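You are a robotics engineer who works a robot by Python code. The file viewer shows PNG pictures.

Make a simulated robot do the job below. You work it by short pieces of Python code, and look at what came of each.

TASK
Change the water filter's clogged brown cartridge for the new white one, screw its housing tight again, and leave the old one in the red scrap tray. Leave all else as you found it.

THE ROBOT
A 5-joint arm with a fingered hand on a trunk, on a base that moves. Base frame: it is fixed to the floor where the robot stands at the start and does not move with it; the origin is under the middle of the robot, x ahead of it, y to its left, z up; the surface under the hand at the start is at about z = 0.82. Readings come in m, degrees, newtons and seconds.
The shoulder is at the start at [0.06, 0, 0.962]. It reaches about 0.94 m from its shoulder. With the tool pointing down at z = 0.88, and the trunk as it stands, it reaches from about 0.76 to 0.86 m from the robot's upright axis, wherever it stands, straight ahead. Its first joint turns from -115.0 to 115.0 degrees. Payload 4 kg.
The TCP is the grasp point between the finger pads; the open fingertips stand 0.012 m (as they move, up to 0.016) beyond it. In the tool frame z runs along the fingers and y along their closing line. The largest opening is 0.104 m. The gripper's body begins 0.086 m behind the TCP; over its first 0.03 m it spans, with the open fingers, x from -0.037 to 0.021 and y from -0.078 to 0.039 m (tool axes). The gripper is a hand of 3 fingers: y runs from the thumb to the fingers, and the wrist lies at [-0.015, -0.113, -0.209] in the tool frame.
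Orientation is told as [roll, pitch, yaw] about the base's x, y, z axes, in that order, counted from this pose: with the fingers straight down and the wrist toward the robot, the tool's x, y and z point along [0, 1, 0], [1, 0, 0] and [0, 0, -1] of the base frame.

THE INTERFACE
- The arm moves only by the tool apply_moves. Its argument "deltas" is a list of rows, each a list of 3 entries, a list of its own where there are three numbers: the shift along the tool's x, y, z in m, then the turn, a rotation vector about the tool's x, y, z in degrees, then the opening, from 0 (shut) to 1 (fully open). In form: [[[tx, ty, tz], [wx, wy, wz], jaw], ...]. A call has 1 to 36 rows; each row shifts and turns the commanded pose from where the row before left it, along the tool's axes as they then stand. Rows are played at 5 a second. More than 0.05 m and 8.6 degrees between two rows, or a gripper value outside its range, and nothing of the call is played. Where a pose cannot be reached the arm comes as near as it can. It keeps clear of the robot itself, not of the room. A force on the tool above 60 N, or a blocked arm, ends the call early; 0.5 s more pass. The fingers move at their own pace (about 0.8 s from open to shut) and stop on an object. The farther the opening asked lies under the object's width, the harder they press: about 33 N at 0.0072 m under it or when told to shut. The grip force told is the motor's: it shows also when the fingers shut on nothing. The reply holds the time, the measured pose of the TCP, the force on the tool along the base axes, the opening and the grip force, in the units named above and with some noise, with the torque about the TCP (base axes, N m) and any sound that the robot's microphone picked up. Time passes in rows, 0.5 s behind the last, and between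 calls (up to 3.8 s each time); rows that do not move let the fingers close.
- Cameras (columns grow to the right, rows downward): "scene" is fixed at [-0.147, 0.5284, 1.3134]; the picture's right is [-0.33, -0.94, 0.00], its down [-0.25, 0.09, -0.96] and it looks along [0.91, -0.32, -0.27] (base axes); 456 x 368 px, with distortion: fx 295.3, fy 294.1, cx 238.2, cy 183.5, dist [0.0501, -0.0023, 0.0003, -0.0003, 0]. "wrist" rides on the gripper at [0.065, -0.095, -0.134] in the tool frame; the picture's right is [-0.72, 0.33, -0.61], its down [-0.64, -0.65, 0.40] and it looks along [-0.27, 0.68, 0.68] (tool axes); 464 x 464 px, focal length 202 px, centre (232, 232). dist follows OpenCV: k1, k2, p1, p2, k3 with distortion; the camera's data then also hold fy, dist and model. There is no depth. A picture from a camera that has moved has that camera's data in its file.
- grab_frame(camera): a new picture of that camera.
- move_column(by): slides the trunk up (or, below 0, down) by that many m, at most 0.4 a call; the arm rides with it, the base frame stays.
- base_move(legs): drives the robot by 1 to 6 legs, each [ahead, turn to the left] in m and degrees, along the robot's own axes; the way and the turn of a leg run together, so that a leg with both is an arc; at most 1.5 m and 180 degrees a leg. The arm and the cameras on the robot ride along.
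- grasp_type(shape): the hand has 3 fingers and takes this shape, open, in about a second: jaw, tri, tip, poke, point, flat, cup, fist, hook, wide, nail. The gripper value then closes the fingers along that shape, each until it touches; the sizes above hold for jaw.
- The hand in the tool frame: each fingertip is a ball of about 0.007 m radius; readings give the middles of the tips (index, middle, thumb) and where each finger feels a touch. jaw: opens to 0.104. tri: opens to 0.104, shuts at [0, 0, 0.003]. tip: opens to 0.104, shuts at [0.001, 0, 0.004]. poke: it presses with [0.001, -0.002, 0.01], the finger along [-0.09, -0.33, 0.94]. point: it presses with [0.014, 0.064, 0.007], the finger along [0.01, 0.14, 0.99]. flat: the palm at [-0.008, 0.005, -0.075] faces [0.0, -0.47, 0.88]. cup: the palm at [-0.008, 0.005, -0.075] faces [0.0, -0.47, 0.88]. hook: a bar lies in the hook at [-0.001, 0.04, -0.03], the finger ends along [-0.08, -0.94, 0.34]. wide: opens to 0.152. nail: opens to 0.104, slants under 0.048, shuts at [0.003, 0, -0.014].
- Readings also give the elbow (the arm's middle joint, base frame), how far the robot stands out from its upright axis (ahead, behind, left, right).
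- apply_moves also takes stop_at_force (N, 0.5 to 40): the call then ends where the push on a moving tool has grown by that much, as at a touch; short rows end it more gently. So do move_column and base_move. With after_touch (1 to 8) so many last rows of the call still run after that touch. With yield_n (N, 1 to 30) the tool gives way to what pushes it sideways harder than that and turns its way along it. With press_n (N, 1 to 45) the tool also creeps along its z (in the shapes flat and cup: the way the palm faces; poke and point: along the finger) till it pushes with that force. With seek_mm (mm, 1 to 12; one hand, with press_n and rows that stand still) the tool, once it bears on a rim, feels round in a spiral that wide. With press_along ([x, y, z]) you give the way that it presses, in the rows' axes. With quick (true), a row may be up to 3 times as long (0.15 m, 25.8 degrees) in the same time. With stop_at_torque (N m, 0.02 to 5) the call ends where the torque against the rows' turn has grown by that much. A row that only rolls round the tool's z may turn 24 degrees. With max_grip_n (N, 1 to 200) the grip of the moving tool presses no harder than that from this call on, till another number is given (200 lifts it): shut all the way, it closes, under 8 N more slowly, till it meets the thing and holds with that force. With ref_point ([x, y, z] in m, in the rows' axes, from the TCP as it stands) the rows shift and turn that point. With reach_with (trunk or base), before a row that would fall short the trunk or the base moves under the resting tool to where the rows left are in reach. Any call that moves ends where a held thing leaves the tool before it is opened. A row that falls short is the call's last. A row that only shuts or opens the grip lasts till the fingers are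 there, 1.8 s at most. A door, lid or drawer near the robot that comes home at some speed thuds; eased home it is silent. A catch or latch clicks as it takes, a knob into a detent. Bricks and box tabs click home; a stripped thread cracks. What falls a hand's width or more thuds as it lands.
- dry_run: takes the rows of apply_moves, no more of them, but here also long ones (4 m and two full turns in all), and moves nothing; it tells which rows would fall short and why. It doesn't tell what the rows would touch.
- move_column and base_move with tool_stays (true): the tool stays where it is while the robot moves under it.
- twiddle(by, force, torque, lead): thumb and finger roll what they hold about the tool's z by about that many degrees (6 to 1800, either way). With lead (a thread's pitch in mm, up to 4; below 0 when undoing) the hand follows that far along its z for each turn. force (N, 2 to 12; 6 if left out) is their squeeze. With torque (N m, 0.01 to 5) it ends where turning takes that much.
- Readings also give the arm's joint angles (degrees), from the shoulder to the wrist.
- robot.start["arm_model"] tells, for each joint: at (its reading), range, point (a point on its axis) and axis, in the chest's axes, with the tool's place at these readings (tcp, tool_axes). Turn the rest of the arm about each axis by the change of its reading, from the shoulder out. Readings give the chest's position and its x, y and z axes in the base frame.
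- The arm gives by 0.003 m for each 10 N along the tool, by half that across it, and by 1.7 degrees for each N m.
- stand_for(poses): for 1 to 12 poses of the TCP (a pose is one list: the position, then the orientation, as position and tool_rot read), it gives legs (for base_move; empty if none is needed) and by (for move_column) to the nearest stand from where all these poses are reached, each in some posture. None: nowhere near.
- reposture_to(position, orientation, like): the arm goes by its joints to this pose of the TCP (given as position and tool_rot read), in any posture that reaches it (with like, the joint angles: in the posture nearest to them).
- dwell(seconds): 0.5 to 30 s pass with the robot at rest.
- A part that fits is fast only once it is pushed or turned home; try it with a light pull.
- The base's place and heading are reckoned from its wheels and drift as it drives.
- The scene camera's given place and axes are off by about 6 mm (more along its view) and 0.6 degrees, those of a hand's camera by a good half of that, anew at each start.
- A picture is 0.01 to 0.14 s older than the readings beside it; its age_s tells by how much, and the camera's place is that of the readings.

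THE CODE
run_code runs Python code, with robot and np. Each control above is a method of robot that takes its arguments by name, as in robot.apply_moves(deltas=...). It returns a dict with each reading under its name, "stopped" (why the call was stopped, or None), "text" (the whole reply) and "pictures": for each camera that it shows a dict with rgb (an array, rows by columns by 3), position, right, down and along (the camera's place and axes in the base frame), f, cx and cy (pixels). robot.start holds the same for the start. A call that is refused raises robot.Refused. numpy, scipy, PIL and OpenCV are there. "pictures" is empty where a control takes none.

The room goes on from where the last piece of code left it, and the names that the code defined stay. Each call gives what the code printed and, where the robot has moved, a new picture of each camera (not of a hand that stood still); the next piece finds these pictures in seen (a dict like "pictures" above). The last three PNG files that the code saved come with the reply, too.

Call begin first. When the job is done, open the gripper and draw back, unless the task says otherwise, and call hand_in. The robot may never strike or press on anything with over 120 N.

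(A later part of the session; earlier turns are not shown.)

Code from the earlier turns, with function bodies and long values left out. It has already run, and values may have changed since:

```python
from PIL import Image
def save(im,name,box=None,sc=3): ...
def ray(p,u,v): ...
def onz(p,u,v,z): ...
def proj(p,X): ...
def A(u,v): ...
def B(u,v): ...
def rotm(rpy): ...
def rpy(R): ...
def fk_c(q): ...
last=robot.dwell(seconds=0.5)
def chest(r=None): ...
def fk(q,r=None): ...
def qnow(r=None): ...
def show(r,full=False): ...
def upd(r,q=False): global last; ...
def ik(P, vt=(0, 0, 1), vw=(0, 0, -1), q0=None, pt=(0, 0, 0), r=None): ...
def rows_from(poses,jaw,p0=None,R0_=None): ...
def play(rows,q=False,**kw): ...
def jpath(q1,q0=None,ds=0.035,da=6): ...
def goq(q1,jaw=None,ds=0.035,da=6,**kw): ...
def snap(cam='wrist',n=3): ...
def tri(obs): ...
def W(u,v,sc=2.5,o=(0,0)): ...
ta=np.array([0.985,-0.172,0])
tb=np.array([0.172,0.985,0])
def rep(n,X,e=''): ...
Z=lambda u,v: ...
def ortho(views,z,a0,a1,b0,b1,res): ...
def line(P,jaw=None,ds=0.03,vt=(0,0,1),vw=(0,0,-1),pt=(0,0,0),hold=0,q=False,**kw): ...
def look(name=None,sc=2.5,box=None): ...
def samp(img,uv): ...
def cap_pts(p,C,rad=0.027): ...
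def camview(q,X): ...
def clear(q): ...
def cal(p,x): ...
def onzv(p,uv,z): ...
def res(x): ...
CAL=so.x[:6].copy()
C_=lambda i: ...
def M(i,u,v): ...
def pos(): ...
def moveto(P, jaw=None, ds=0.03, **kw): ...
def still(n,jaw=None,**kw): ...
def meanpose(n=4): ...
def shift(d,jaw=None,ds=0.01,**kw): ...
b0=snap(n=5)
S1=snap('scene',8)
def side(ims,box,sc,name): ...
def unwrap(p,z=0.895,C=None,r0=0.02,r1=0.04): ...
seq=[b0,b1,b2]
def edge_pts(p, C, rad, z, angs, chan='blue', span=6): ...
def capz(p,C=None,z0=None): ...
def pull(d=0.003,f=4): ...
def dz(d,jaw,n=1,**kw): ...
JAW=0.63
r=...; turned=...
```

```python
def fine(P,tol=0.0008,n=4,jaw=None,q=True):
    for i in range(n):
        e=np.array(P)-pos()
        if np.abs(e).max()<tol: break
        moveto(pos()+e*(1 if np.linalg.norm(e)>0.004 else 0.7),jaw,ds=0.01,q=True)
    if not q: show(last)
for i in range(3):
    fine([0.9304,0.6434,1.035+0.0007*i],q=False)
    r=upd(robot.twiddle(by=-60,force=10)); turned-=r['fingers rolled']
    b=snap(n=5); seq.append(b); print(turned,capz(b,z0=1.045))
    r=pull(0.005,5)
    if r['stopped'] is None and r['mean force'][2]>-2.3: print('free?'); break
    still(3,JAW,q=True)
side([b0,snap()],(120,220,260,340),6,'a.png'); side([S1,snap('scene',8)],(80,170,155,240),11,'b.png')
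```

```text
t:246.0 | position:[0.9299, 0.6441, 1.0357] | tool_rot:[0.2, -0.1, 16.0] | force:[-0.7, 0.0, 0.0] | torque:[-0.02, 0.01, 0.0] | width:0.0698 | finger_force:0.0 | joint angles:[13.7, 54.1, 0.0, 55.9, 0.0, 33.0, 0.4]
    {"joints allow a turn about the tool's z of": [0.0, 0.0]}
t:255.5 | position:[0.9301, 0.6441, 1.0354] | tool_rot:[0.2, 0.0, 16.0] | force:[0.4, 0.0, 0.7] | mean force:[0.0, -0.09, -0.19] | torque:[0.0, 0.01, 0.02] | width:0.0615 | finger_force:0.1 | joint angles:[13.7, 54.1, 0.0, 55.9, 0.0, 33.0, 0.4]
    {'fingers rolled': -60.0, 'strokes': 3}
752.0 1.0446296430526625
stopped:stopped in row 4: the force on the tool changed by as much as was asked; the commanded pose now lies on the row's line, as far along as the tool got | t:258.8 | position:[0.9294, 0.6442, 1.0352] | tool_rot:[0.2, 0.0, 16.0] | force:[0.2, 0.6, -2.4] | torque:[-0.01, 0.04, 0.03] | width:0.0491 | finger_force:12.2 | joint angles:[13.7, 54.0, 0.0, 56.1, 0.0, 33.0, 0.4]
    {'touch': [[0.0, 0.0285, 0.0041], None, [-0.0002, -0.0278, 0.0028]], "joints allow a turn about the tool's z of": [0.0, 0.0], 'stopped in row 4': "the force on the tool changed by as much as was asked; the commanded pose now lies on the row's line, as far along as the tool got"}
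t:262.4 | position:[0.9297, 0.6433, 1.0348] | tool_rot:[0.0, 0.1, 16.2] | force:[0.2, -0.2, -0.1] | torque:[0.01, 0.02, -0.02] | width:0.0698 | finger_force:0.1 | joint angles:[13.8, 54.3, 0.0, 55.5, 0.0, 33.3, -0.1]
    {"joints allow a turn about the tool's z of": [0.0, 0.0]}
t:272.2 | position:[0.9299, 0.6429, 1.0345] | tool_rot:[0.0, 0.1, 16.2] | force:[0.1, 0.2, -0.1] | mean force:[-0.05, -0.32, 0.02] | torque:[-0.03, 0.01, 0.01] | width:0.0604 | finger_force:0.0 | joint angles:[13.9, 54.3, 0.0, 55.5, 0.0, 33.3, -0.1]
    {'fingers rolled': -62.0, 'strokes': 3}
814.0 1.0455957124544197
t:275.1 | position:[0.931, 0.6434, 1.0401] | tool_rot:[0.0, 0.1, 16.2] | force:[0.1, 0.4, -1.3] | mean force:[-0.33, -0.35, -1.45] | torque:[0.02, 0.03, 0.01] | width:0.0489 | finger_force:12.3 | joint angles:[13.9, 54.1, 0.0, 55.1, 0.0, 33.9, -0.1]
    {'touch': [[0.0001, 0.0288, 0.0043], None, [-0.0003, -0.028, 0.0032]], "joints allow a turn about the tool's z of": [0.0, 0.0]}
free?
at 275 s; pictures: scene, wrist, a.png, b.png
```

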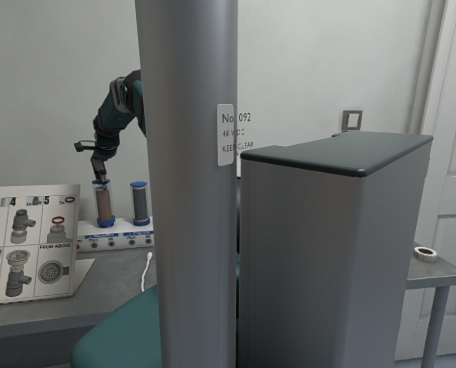

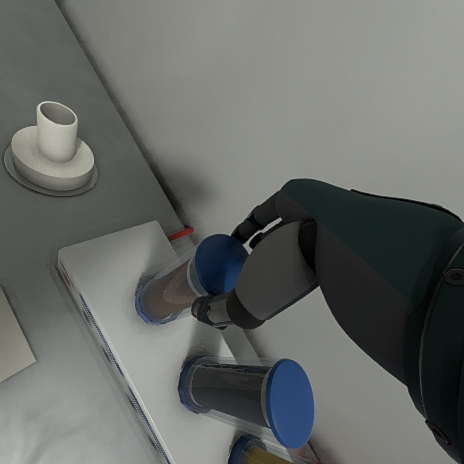

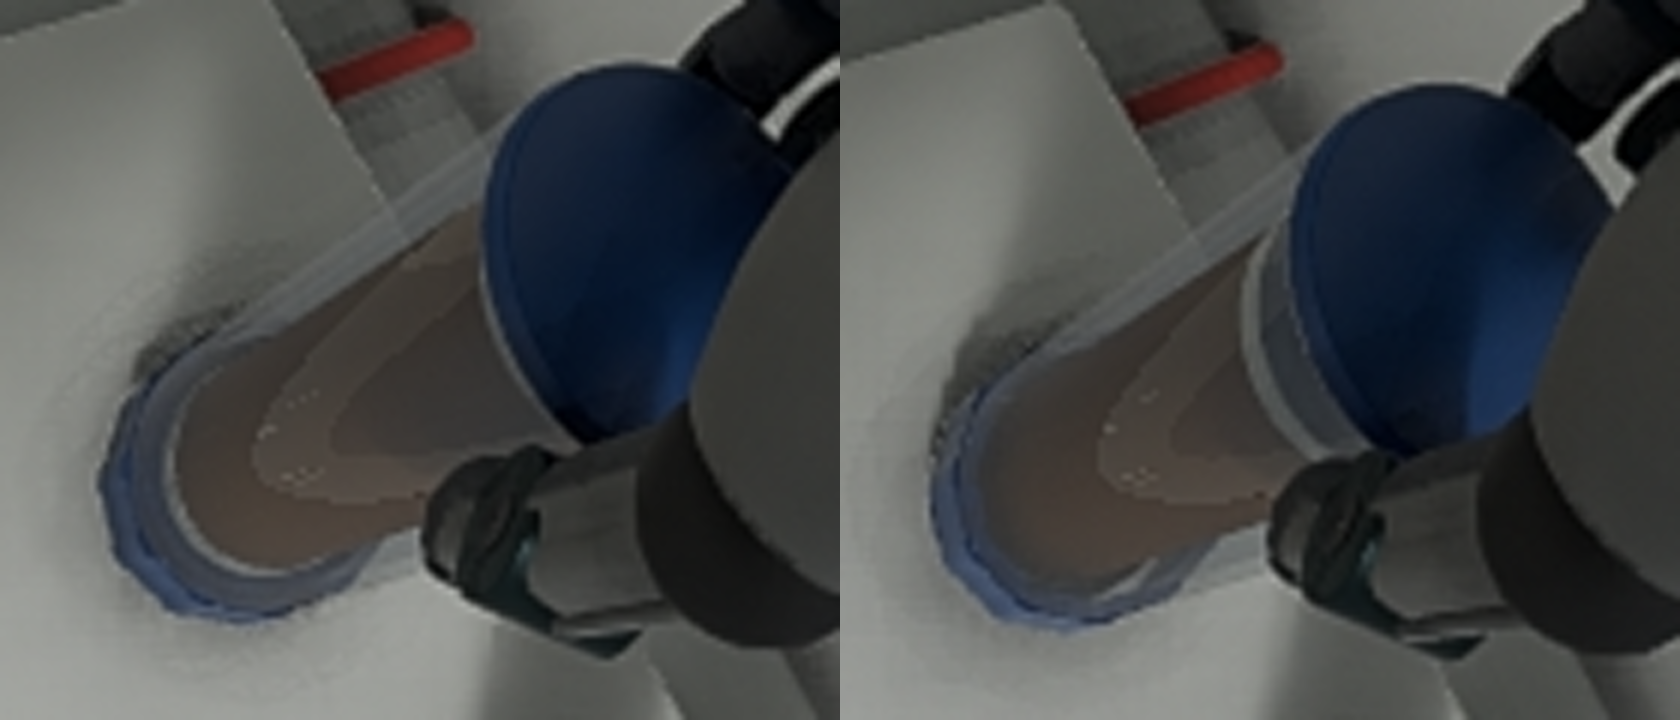

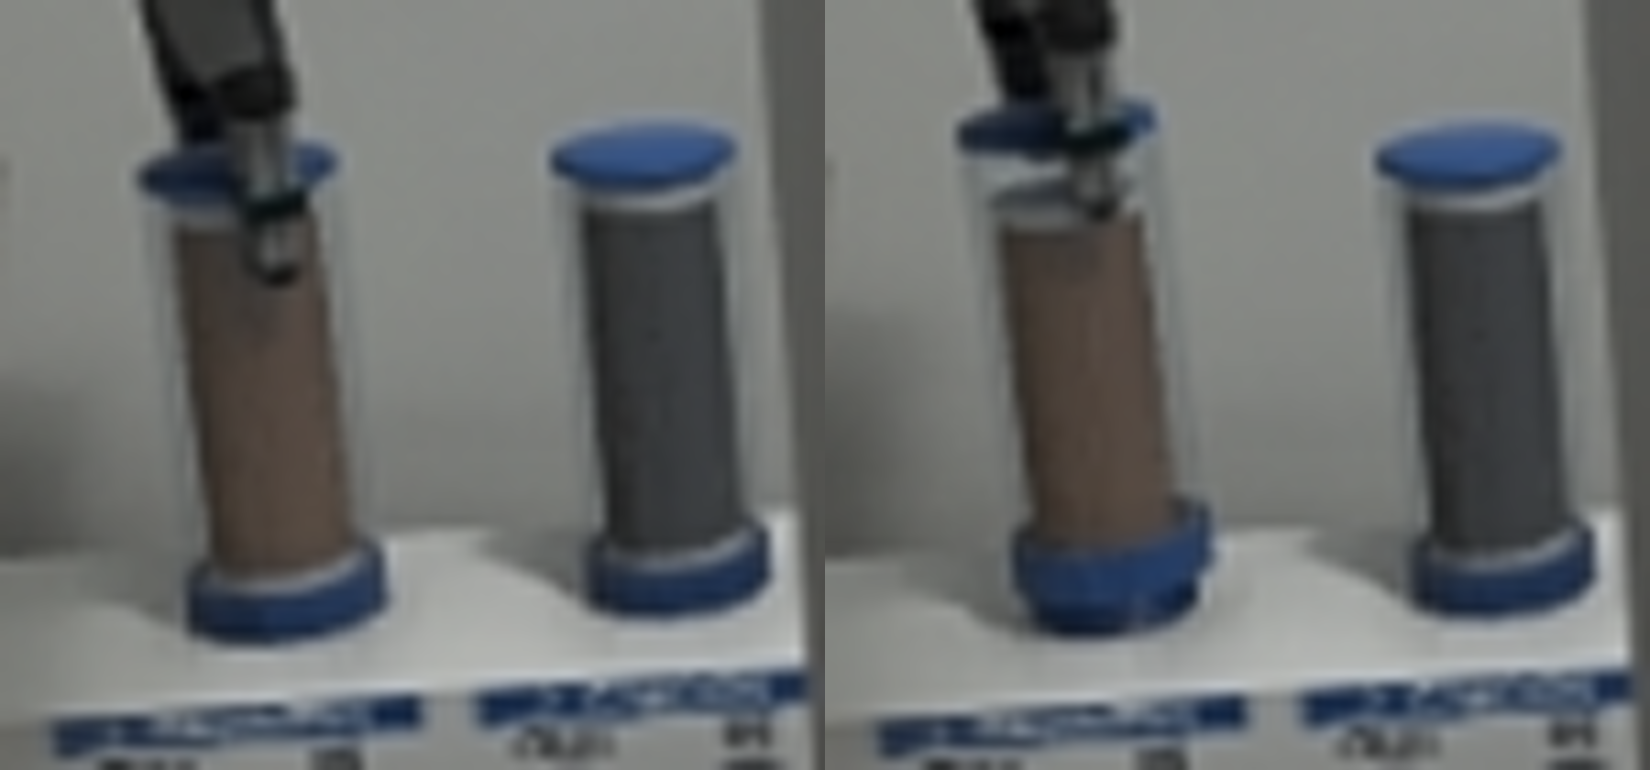

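```python
r=dz(-0.0055,0,n=4,stop_at_force=3)
JAW=1.0
still(4,1.0,q=True)
dz(0.04,1.0,n=2,q=True)
r=upd(robot.grasp_type(shape='tri')); print(r['fingertips'])
r=still(4,0.68); print(r['fingertips'])
side([S1,snap('scene',8)],(80,150,155,240),10,'b.png')
```

```text
t:276.2 | position:[0.9311, 0.6434, 1.0336] | tool_rot:[0.0, 0.0, 16.2] | force:[0.1, -0.5, 0.7] | torque:[0.0, 0.0, -0.02] | width:0.0489 | finger_force:11.7 | joint angles:[13.8, 54.4, 0.0, 55.5, 0.0, 33.2, -0.1]
    {'touch': [[0.0001, 0.0283, 0.0034], None, [0.0002, -0.028, 0.0032]], "joints allow a turn about the tool's z of": [0.0, 0.0]}
t:283.8 | position:[0.9295, 0.6432, 1.0752] | tool_rot:[0.0, 0.1, 16.2] | force:[0.8, -0.6, 0.1] | torque:[-0.02, 0.02, -0.02] | width:0.0942 | finger_force:0.2 | joint angles:[13.8, 52.3, 0.0, 52.7, 0.0, 38.2, -0.1]
[[0.0094, 0.0594, 0.0025], [-0.0088, 0.0533, 0.0038], [-0.0001, -0.0589, 0.0016]]
t:285.2 | position:[0.9295, 0.6432, 1.0752] | tool_rot:[0.0, 0.1, 16.2] | force:[0.4, 0.1, -0.4] | mean force:[-0.01, -0.15, -0.18] | torque:[0.01, -0.04, -0.01] | width:0.0696 | finger_force:0.1 | joint angles:[13.8, 52.3, 0.0, 52.7, 0.0, 38.2, -0.1]
    {"joints allow a turn about the tool's z of": [0.0, 0.0]}
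[[0.0091, 0.0423, 0.004], [-0.0093, 0.0431, 0.0038], [-0.0001, -0.0437, 0.0023]]
at 285 s; pictures: scene, wrist, b.png
```

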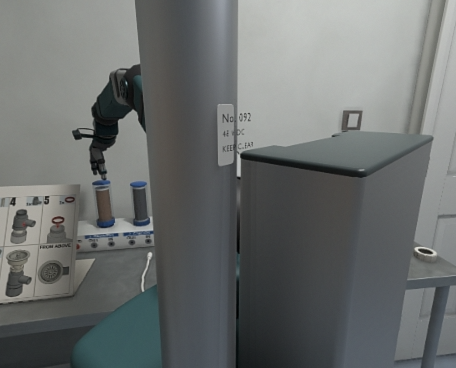

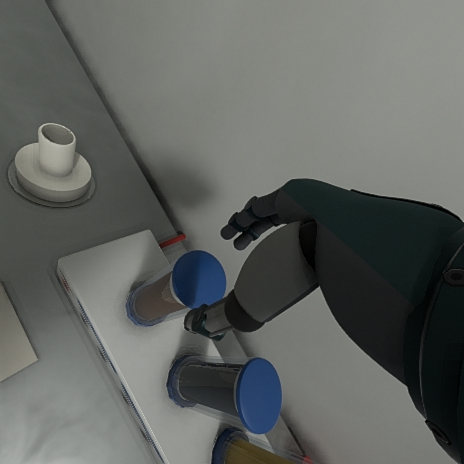

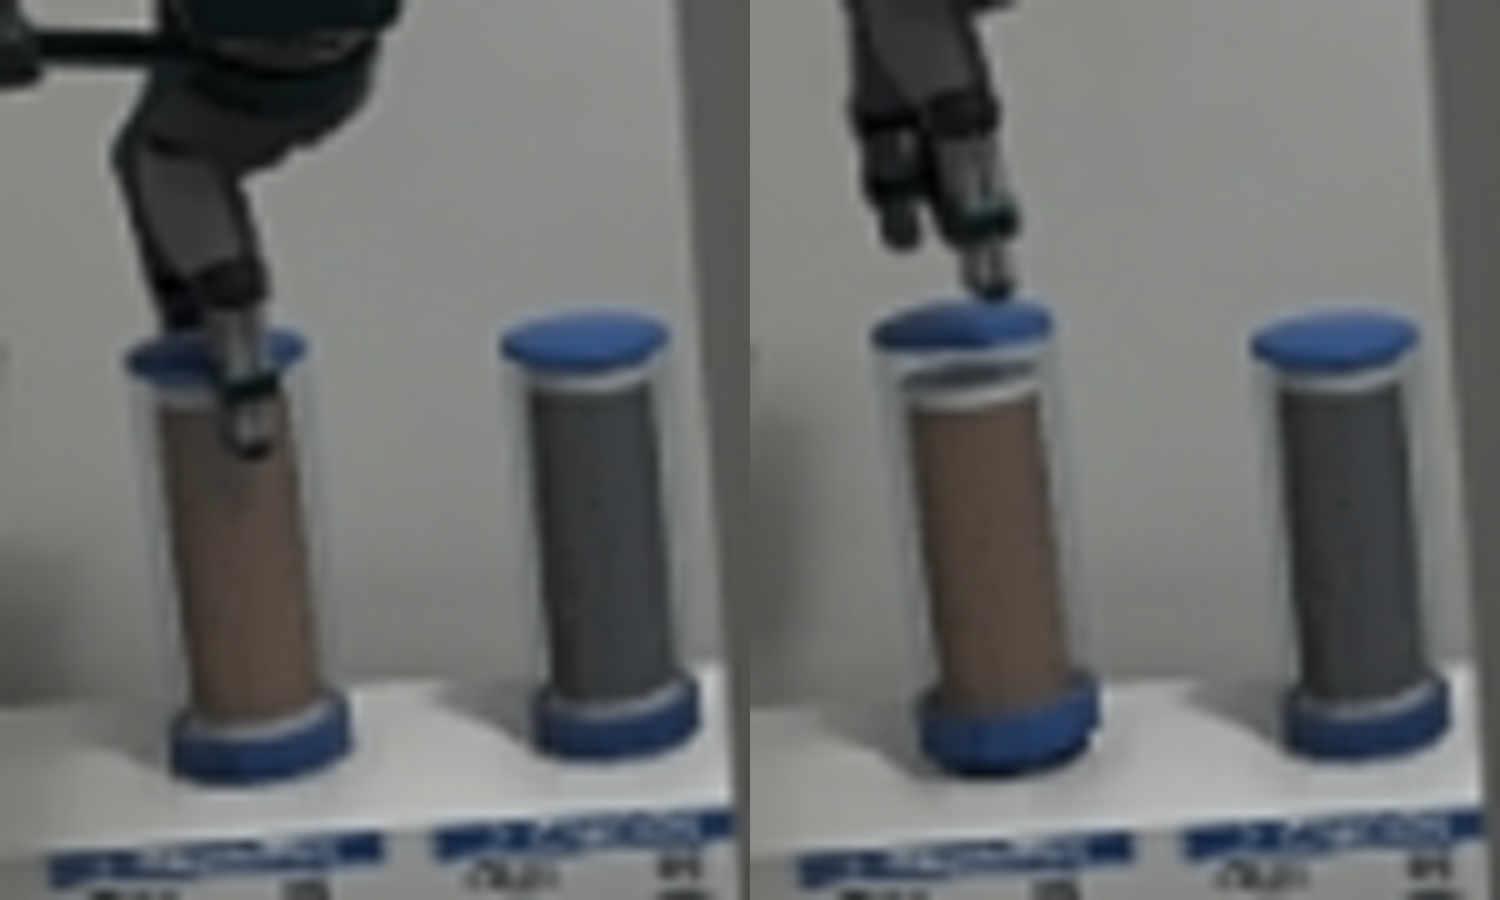

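```python
JAW=0.85
still(2,q=True)
r=upd(robot.move_column(by=0.05))
AX=np.array([0.9303,0.6435])
moveto([*AX,1.075],q=True); moveto([*AX,1.04],ds=.012,q=True); moveto([*AX,1.028],ds=.006,q=True); fine([*AX,1.028],q=False)
r=still(7,0,max_grip_n=15); print(r['fingertips'])
GH=pos().copy(); BH0=snap(n=5)
r=dz(0.02,0,n=5,stop_at_force=5)
side([S1,snap('scene',8)],(80,150,155,240),10,'b.png')
```

```text
t:287.3 | position:[0.9299, 0.643, 1.1252] | tool_rot:[0.0, 0.1, 16.2] | force:[0.3, 0.3, 0.4] | torque:[0.02, 0.0, 0.04] | width:0.0885 | finger_force:0.1 | joint angles:[13.8, 52.3, 0.0, 52.4, 0.0, 38.4, -0.1]
t:290.8 | position:[0.9297, 0.6434, 1.0277] | tool_rot:[0.0, 0.1, 16.3] | force:[0.3, -0.4, -0.6] | torque:[-0.02, -0.03, 0.02] | width:0.0885 | finger_force:0.1 | joint angles:[13.8, 57.9, 0.0, 57.8, 0.0, 27.2, -0.1]
    {"joints allow a turn about the tool's z of": [0.0, 0.0]}
t:293.6 | position:[0.9299, 0.6435, 1.0278] | tool_rot:[0.0, 0.1, 16.3] | force:[-0.2, 0.0, 0.7] | mean force:[-0.02, 0.14, 0.18] | torque:[0.04, -0.04, 0.02] | width:0.048 | finger_force:15.4 | joint angles:[13.8, 57.9, 0.0, 57.8, 0.0, 27.3, 0.0]
    {'touch': [[0.0074, 0.025, 0.0036], [-0.007, 0.0256, 0.0041], [0.0002, -0.0302, 0.0041]], "joints allow a turn about the tool's z of": [0.0, 0.0]}
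[[0.0093, 0.0304, 0.0041], [-0.0079, 0.0296, 0.0028], [0.0004, -0.035, 0.0034]]
t:295.0 | position:[0.9284, 0.6445, 1.0495] | tool_rot:[0.0, 0.1, 16.3] | force:[-1.2, -0.4, -1.7] | torque:[0.02, -0.01, 0.03] | width:0.048 | finger_force:15.0 | joint angles:[13.7, 56.4, 0.0, 57.3, 0.0, 29.4, 0.0]
    {'touch': [[0.0085, 0.0254, 0.0034], [-0.0073, 0.0248, 0.0043], [-0.0002, -0.0303, 0.0028]], "joints allow a turn about the tool's z of": [0.0, 0.0]}
at 295 s; pictures: scene, wrist, b.png
```

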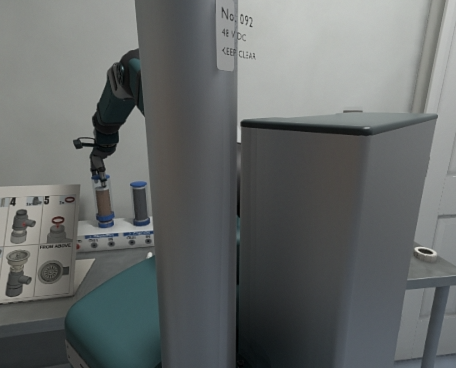

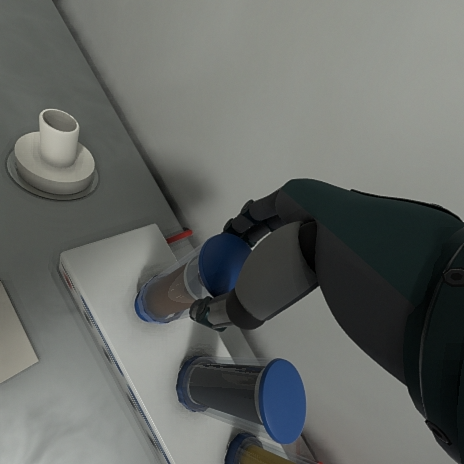

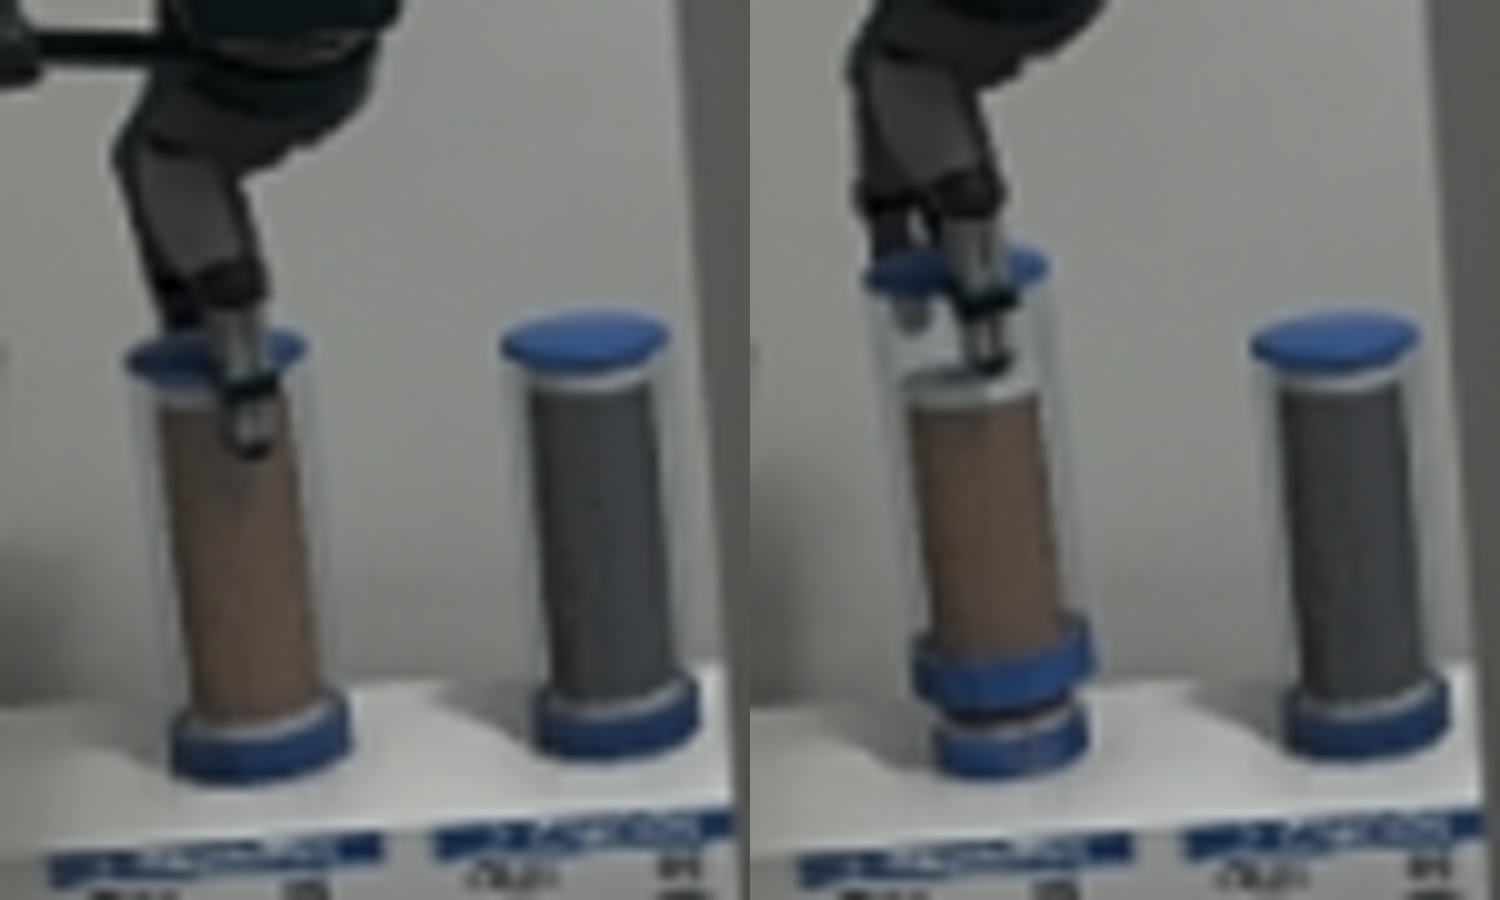

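```python
JAW=0.0
UP=[]
for z in (1.09,1.13,1.16,1.195):
    r=moveto([*AX,z],ds=0.005,stop_at_force=4); UP.append((snap(),snap('scene',4),pos()))
    if r['stopped']: break
side([u[1] for u in UP],(70,100,140,240),6,'b.png'); side([u[0] for u in UP[2:]],(90,200,280,370),5,'a.png')
```

```text
t:297.2 | position:[0.9321, 0.6413, 1.0889] | tool_rot:[0.0, 0.0, 16.3] | force:[0.2, 0.3, -0.3] | torque:[-0.02, 0.0, -0.01] | width:0.0478 | finger_force:15.0 | joint angles:[13.9, 54.3, 0.0, 54.6, 0.0, 34.1, -0.2]
    {'touch': [[0.0083, 0.0257, 0.0042], [-0.0069, 0.0251, 0.0038], [0.0001, -0.0296, 0.0024]], "joints allow a turn about the tool's z of": [0.0, 0.0]}
t:299.4 | position:[0.9295, 0.6458, 1.1309] | tool_rot:[0.0, 0.0, 16.4] | force:[-0.4, 0.1, -1.1] | torque:[0.02, -0.01, 0.02] | width:0.0478 | finger_force:14.8 | joint angles:[13.6, 52.0, 0.0, 52.0, 0.0, 39.0, 0.1]
    {'touch': [[0.008, 0.0248, 0.0037], [-0.0068, 0.0245, 0.0042], [0.0024, -0.0303, 0.003]], "joints allow a turn about the tool's z of": [0.0, 0.0]}
t:301.0 | position:[0.931, 0.6433, 1.1595] | tool_rot:[-0.1, 0.0, 16.3] | force:[-0.1, -0.3, -1.5] | torque:[0.02, -0.01, -0.03] | width:0.0474 | finger_force:15.2 | joint angles:[13.9, 51.4, 0.0, 48.3, 0.0, 43.3, -0.2]
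    {'touch': [[0.008, 0.0257, 0.0031], [-0.0069, 0.0247, 0.0041], [0.001, -0.0296, 0.0031]], "joints allow a turn about the tool's z of": [0.0, 0.0]}
t:303.0 | position:[0.93, 0.6414, 1.1958] | tool_rot:[0.1, -0.1, 15.8] | force:[0.6, 0.2, -1.1] | torque:[-0.02, 0.01, -0.01] | width:0.0474 | finger_force:15.6 | joint angles:[13.9, 50.8, 0.0, 43.9, 0.0, 48.2, 0.2]
    {'touch': [[0.0085, 0.0255, 0.0034], [-0.0067, 0.0254, 0.0035], [0.0005, -0.0311, 0.0031]], "joints allow a turn about the tool's z of": [0.0, 0.0]}
at 303 s; pictures: scene, wrist, b.png, a.png
```

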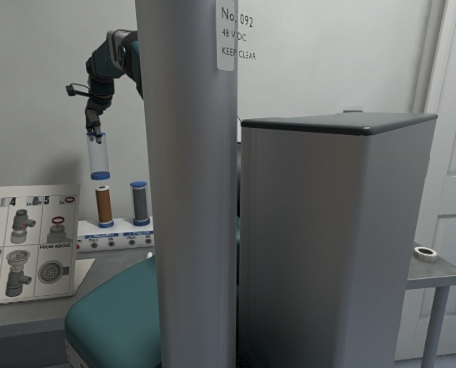

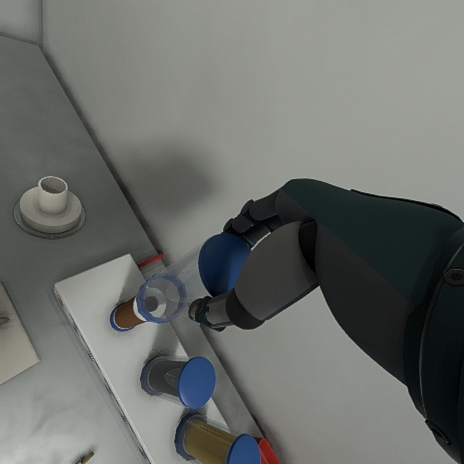

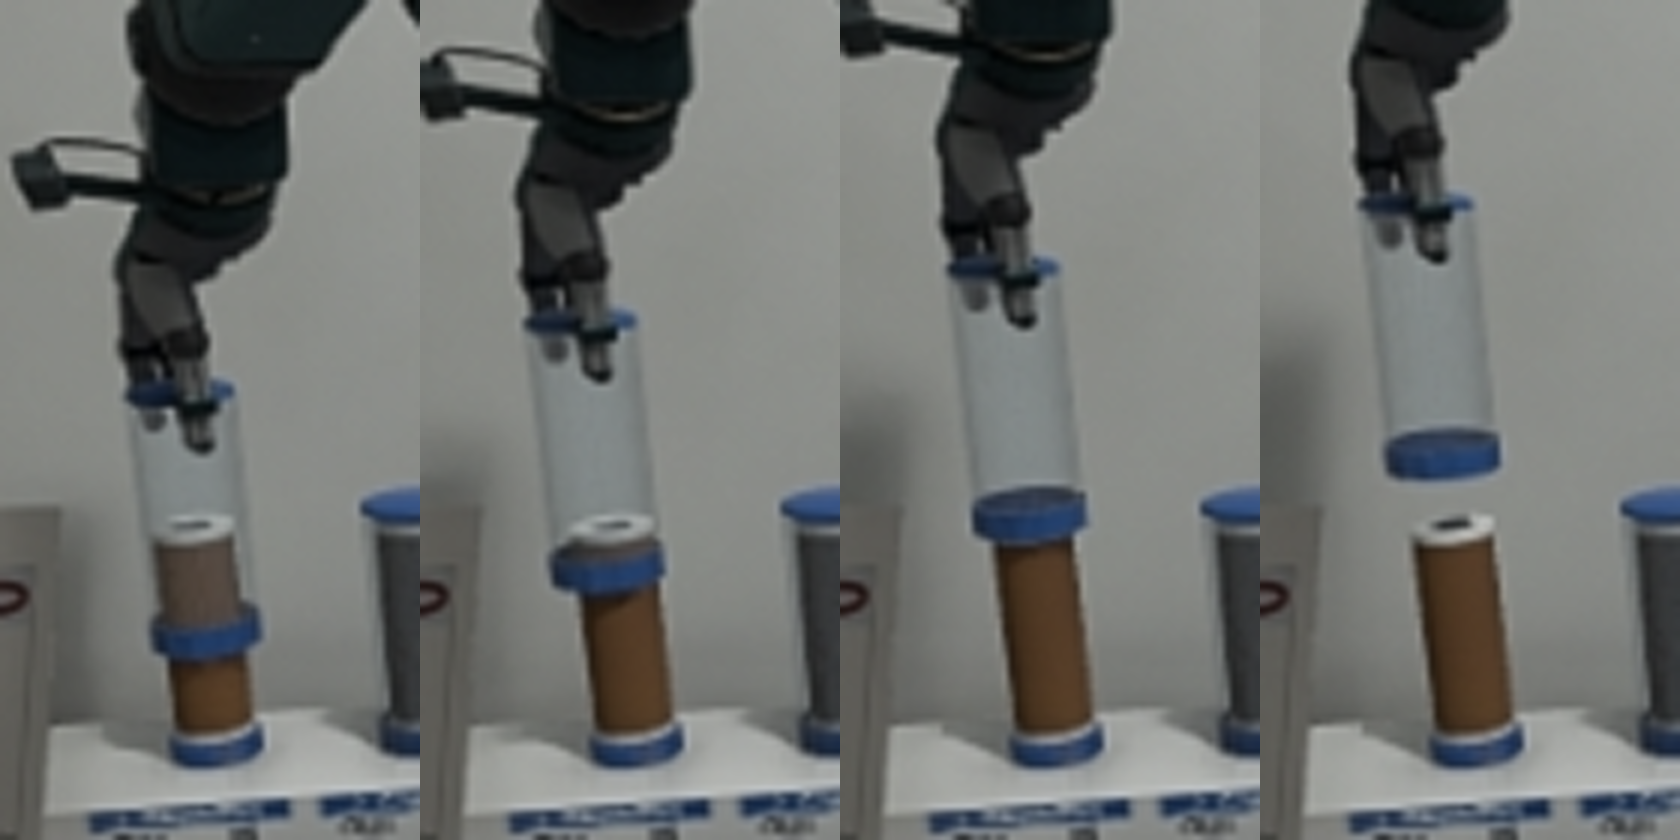

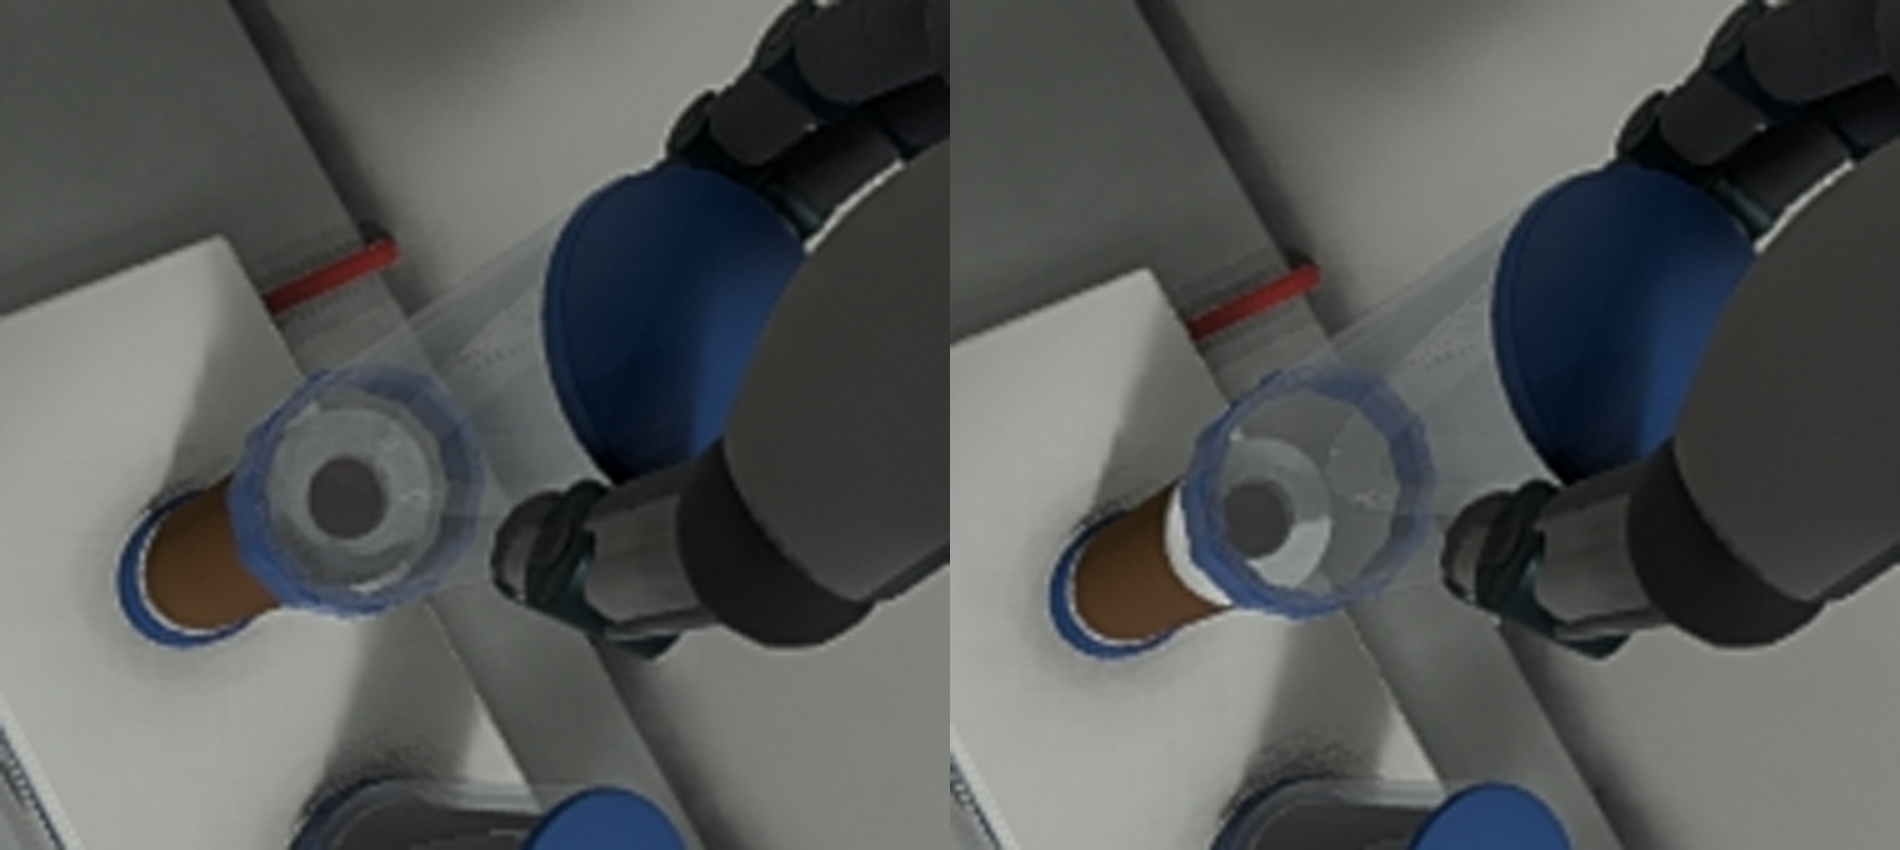

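```python
def ab(a,b,z): return a*ta+b*tb+np.array([0,0,z])
moveto(ab(.72,.73,1.20),ds=.02,q=True)
moveto(ab(.60,.705,1.19),ds=.02,q=True)
r=moveto(ab(.60,.705,1.0),ds=.015)
p=look('a.png'); save(snap('scene')['rgb'],'b.png',(30,130,200,310),6)
Image.fromarray(ortho([cal(p,CAL)],0.82,.42,.85,.5,.95,.0006)[0]).save('c.png')
```

```text
t:309.4 | position:[0.7136, 0.59, 1.0011] | tool_rot:[-0.1, 0.1, 17.4] | force:[-0.2, 0.1, -0.8] | torque:[0.0, -0.01, 0.03] | width:0.0468 | finger_force:14.3 | joint angles:[12.8, 29.0, 0.0, 118.2, 0.0, -4.1, -0.2]
    {'touch': [[0.009, 0.0252, 0.0043], [-0.0061, 0.0249, 0.0045], [0.0016, -0.0304, 0.0026]], "joints allow a turn about the tool's z of": [0.0, 0.0]}
at 309 s; pictures: scene, wrist, a.png, b.png, c.png
```

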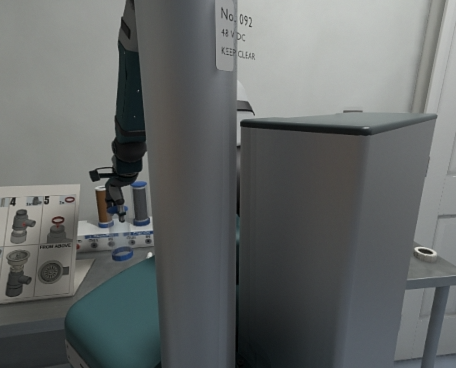

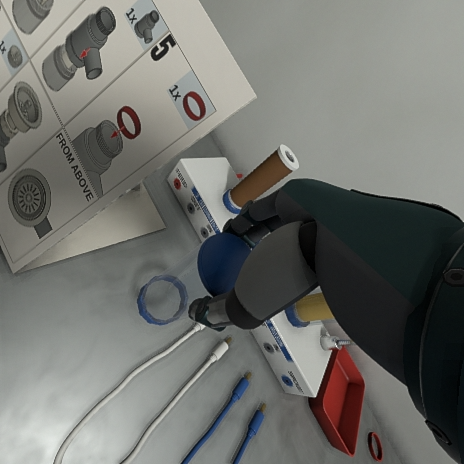

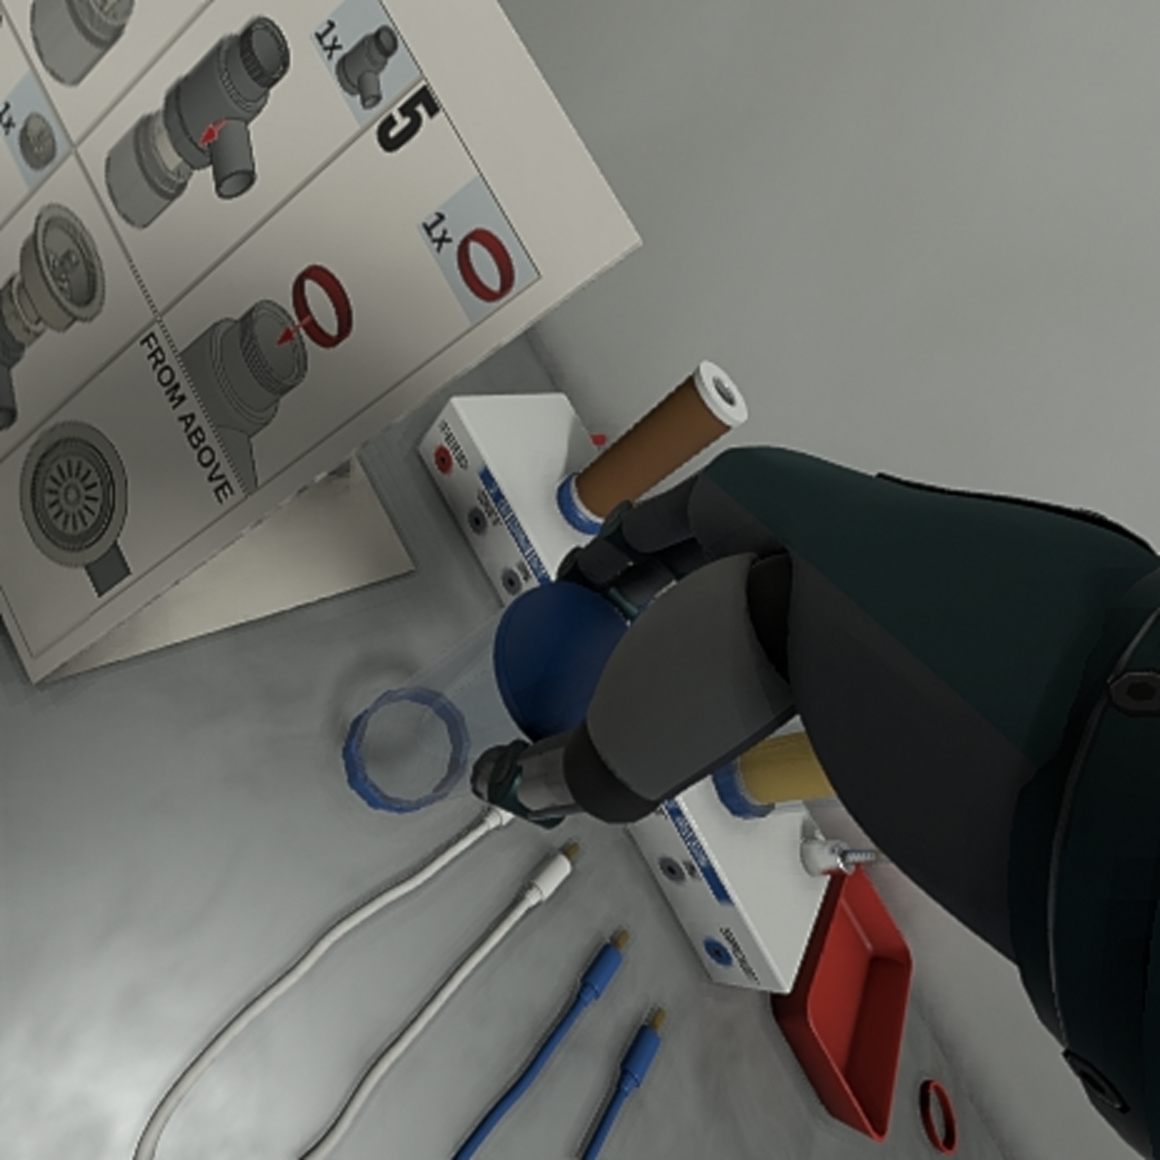

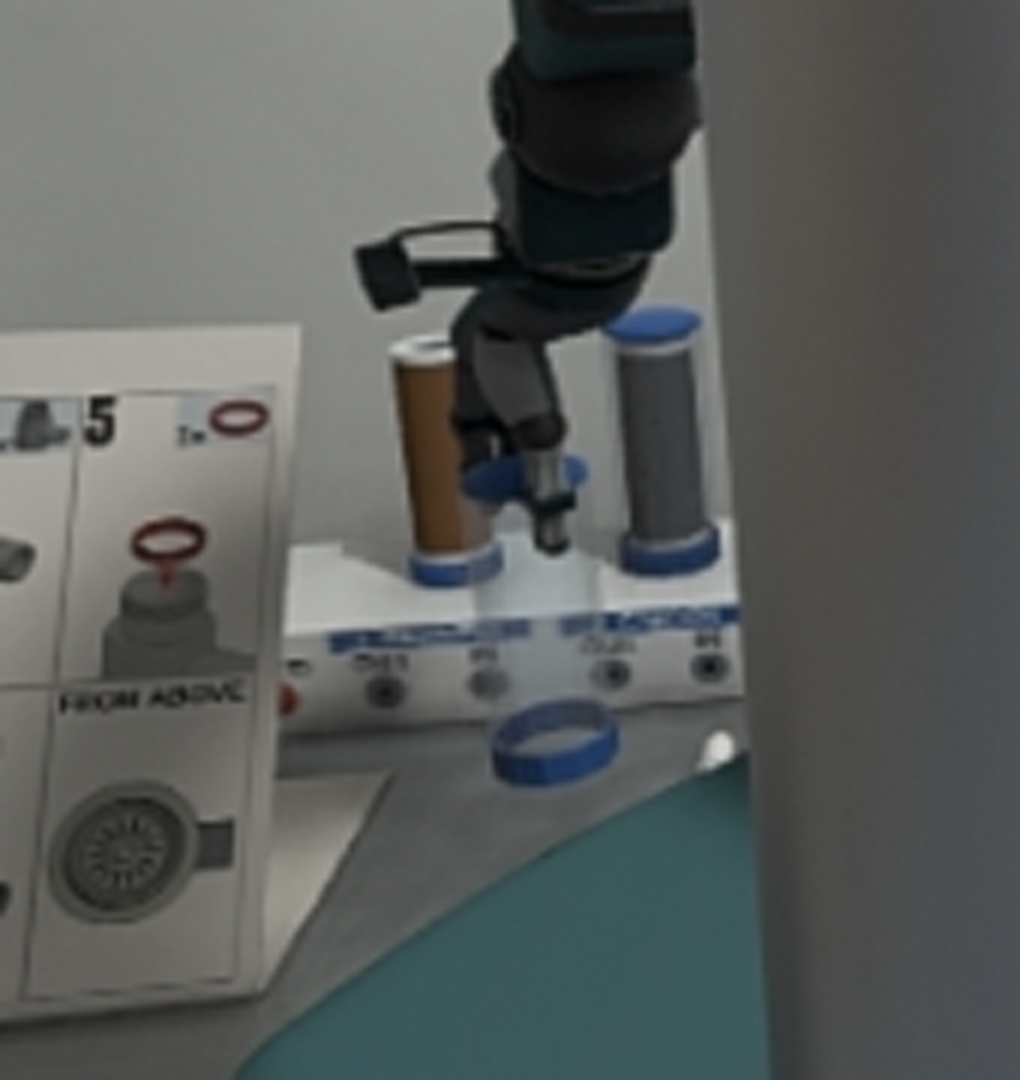

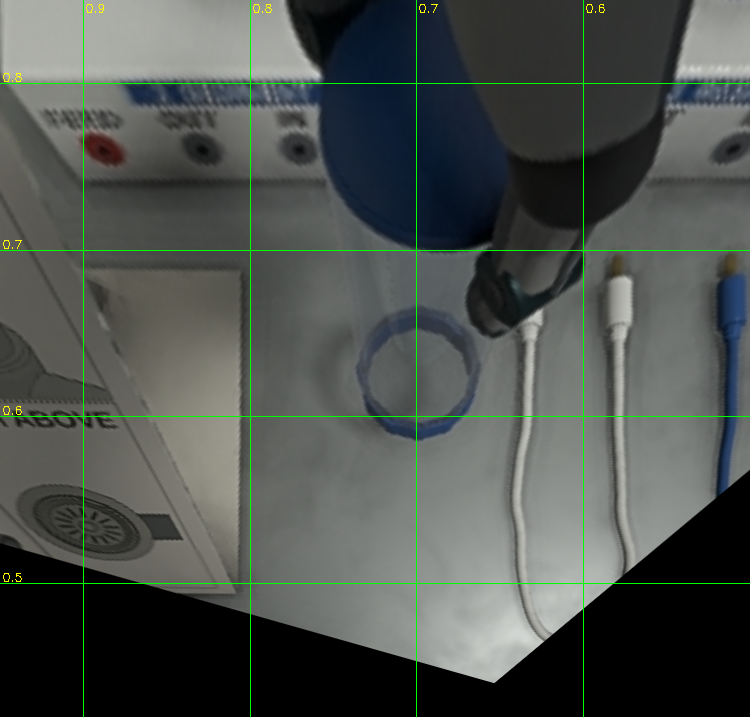

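```python
r=dz(-0.028,0,n=4,stop_at_force=3)
r=dz(-0.024,0,n=16,stop_at_force=2.5)
r=still(3,0)
look('a.png')
```

```text
t:310.9 | position:[0.7146, 0.5924, 0.9735] | tool_rot:[-0.1, 0.1, 17.5] | force:[0.5, 1.3, -0.7] | torque:[0.02, -0.01, -0.01] | width:0.0468 | finger_force:15.1 | joint angles:[12.6, 33.2, 0.0, 117.7, 0.0, -7.9, -0.1]
    {'touch': [[0.009, 0.0249, 0.0041], [-0.0068, 0.0247, 0.0039], [0.0007, -0.0296, 0.003]], "joints allow a turn about the tool's z of": [0.0, 0.0]}
stopped:stopped in row 14: the force on the tool changed by as much as was asked; the commanded pose now lies on the row's line, as far along as the tool got | t:314.3 | position:[0.7158, 0.593, 0.9538] | tool_rot:[0.0, 0.1, 17.5] | force:[1.0, 0.0, 0.5] | torque:[0.0, 0.03, 0.0] | width:0.0469 | finger_force:14.9 | joint angles:[12.6, 36.0, 0.0, 117.1, 0.0, -10.1, -0.1]
    {'touch': [[0.0094, 0.0243, 0.0038], [-0.0068, 0.0247, 0.0045], [-0.0002, -0.0302, 0.0032]], "joints allow a turn about the tool's z of": [0.0, 0.0], 'stopped in row 14': "the force on the tool changed by as much as was asked; the commanded pose now lies on the row's line, as far along as the tool got"}
t:315.0 | position:[0.7158, 0.593, 0.9537] | tool_rot:[0.0, 0.1, 17.5] | force:[0.4, 0.3, 0.5] | mean force:[0.37, 0.1, 0.65] | torque:[-0.01, 0.01, 0.01] | width:0.0469 | finger_force:14.9 | joint angles:[12.6, 36.0, 0.0, 117.1, 0.0, -10.1, -0.1]
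    {'touch': [[0.0087, 0.0241, 0.0038], [-0.0075, 0.0247, 0.0042], [-0.0003, -0.0294, 0.0035]], "joints allow a turn about the tool's z of": [0.0, 0.0]}
at 315 s; pictures: scene, wrist, a.png
```

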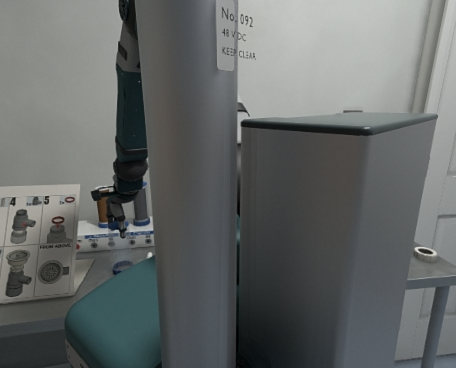

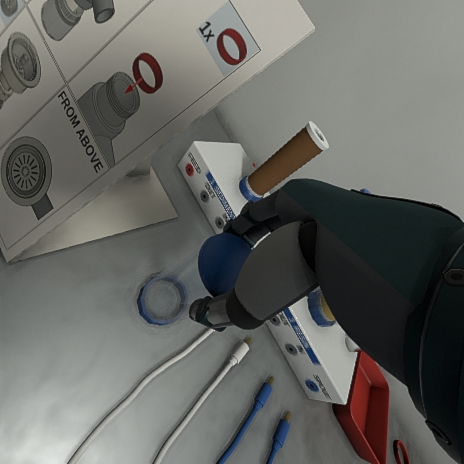

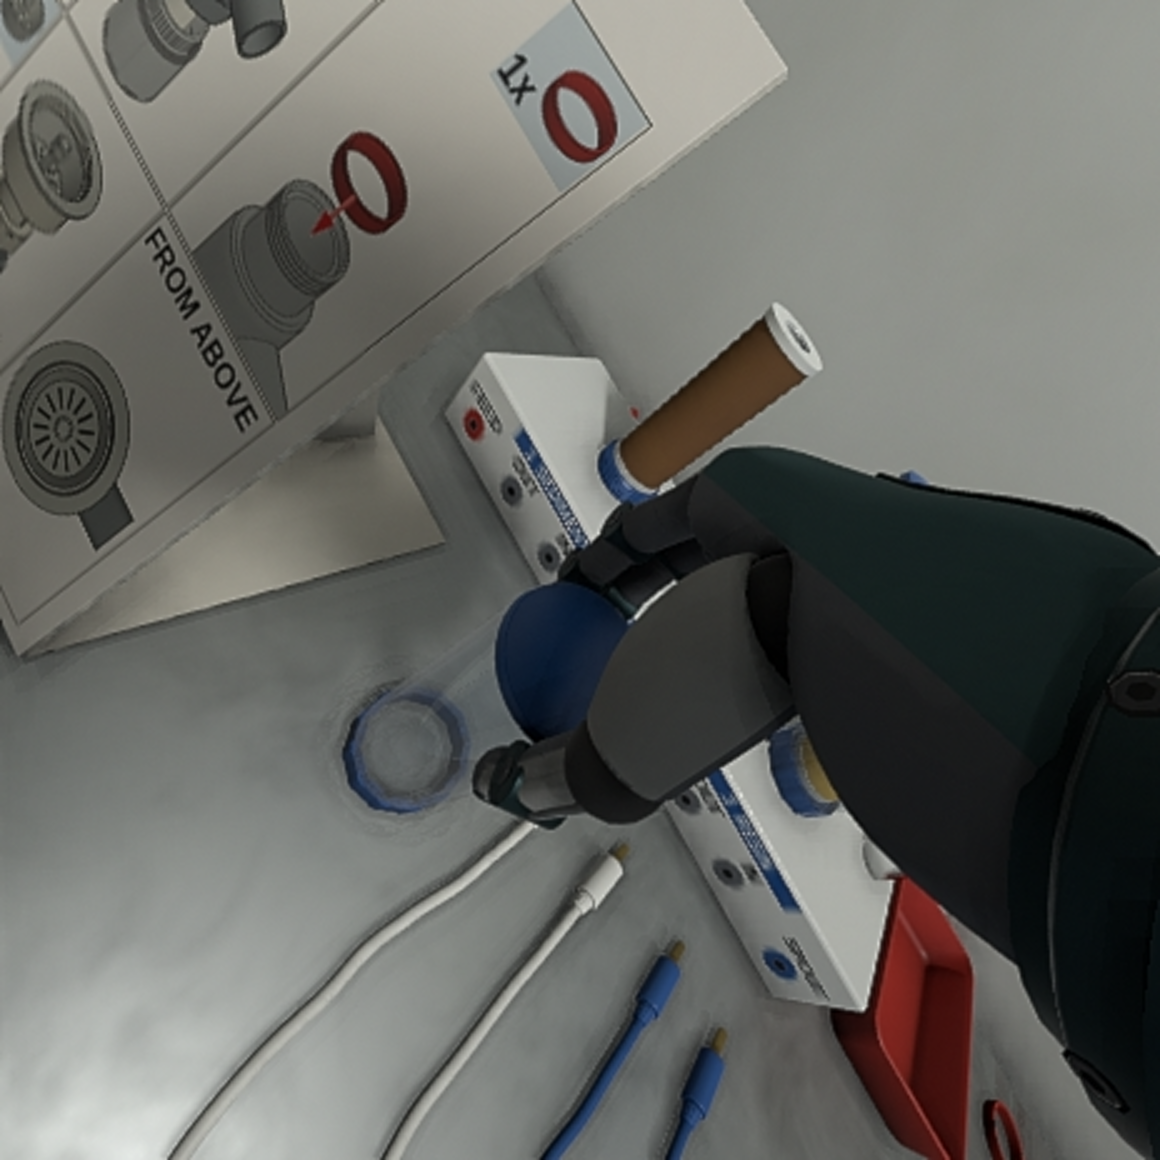

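```python
PH=pos().copy(); BH1=snap(n=5)
JAW=0.8
play([[[0,0,0],[0,0,0],j] for j in (0.48,0.55,0.62,0.7,0.8,0.8)])
BH2=snap()
dz(0.06,JAW,n=6,q=True); look()
moveto(ab(.60,.69,1.17),q=True)
moveto(ab(.72,.33,1.17),q=True); 
moveto(ab(.74,.22,1.05),q=True); pT=look('a.png')
moveto(ab(.66,.0,1.10),q=True); pW0=look('b.png')
moveto(ab(.68,-.07,1.03),q=False); pW1=look('c.png')
```

```text
t:317.4 | position:[0.7158, 0.593, 0.9536] | tool_rot:[0.0, 0.1, 17.5] | force:[0.3, -0.4, -0.4] | mean force:[0.26, 0.06, 0.03] | torque:[0.01, -0.04, -0.01] | width:0.0852 | finger_force:0.0 | joint angles:[12.6, 36.0, 0.0, 117.1, 0.0, -10.2, -0.1]
    {"joints allow a turn about the tool's z of": [0.0, 0.0]}
t:328.9 | position:[0.6577, -0.186, 1.0289] | tool_rot:[0.0, -0.2, -54.5] | force:[0.1, -0.6, 0.2] | torque:[0.03, 0.01, 0.02] | width:0.0852 | finger_force:0.1 | joint angles:[84.4, 57.0, 0.0, 59.7, 0.0, 26.2, 0.1]
    {"joints allow a turn about the tool's z of": [0.0, 0.0]}
at 329 s; pictures: scene, wrist, a.png, b.png, c.png
```

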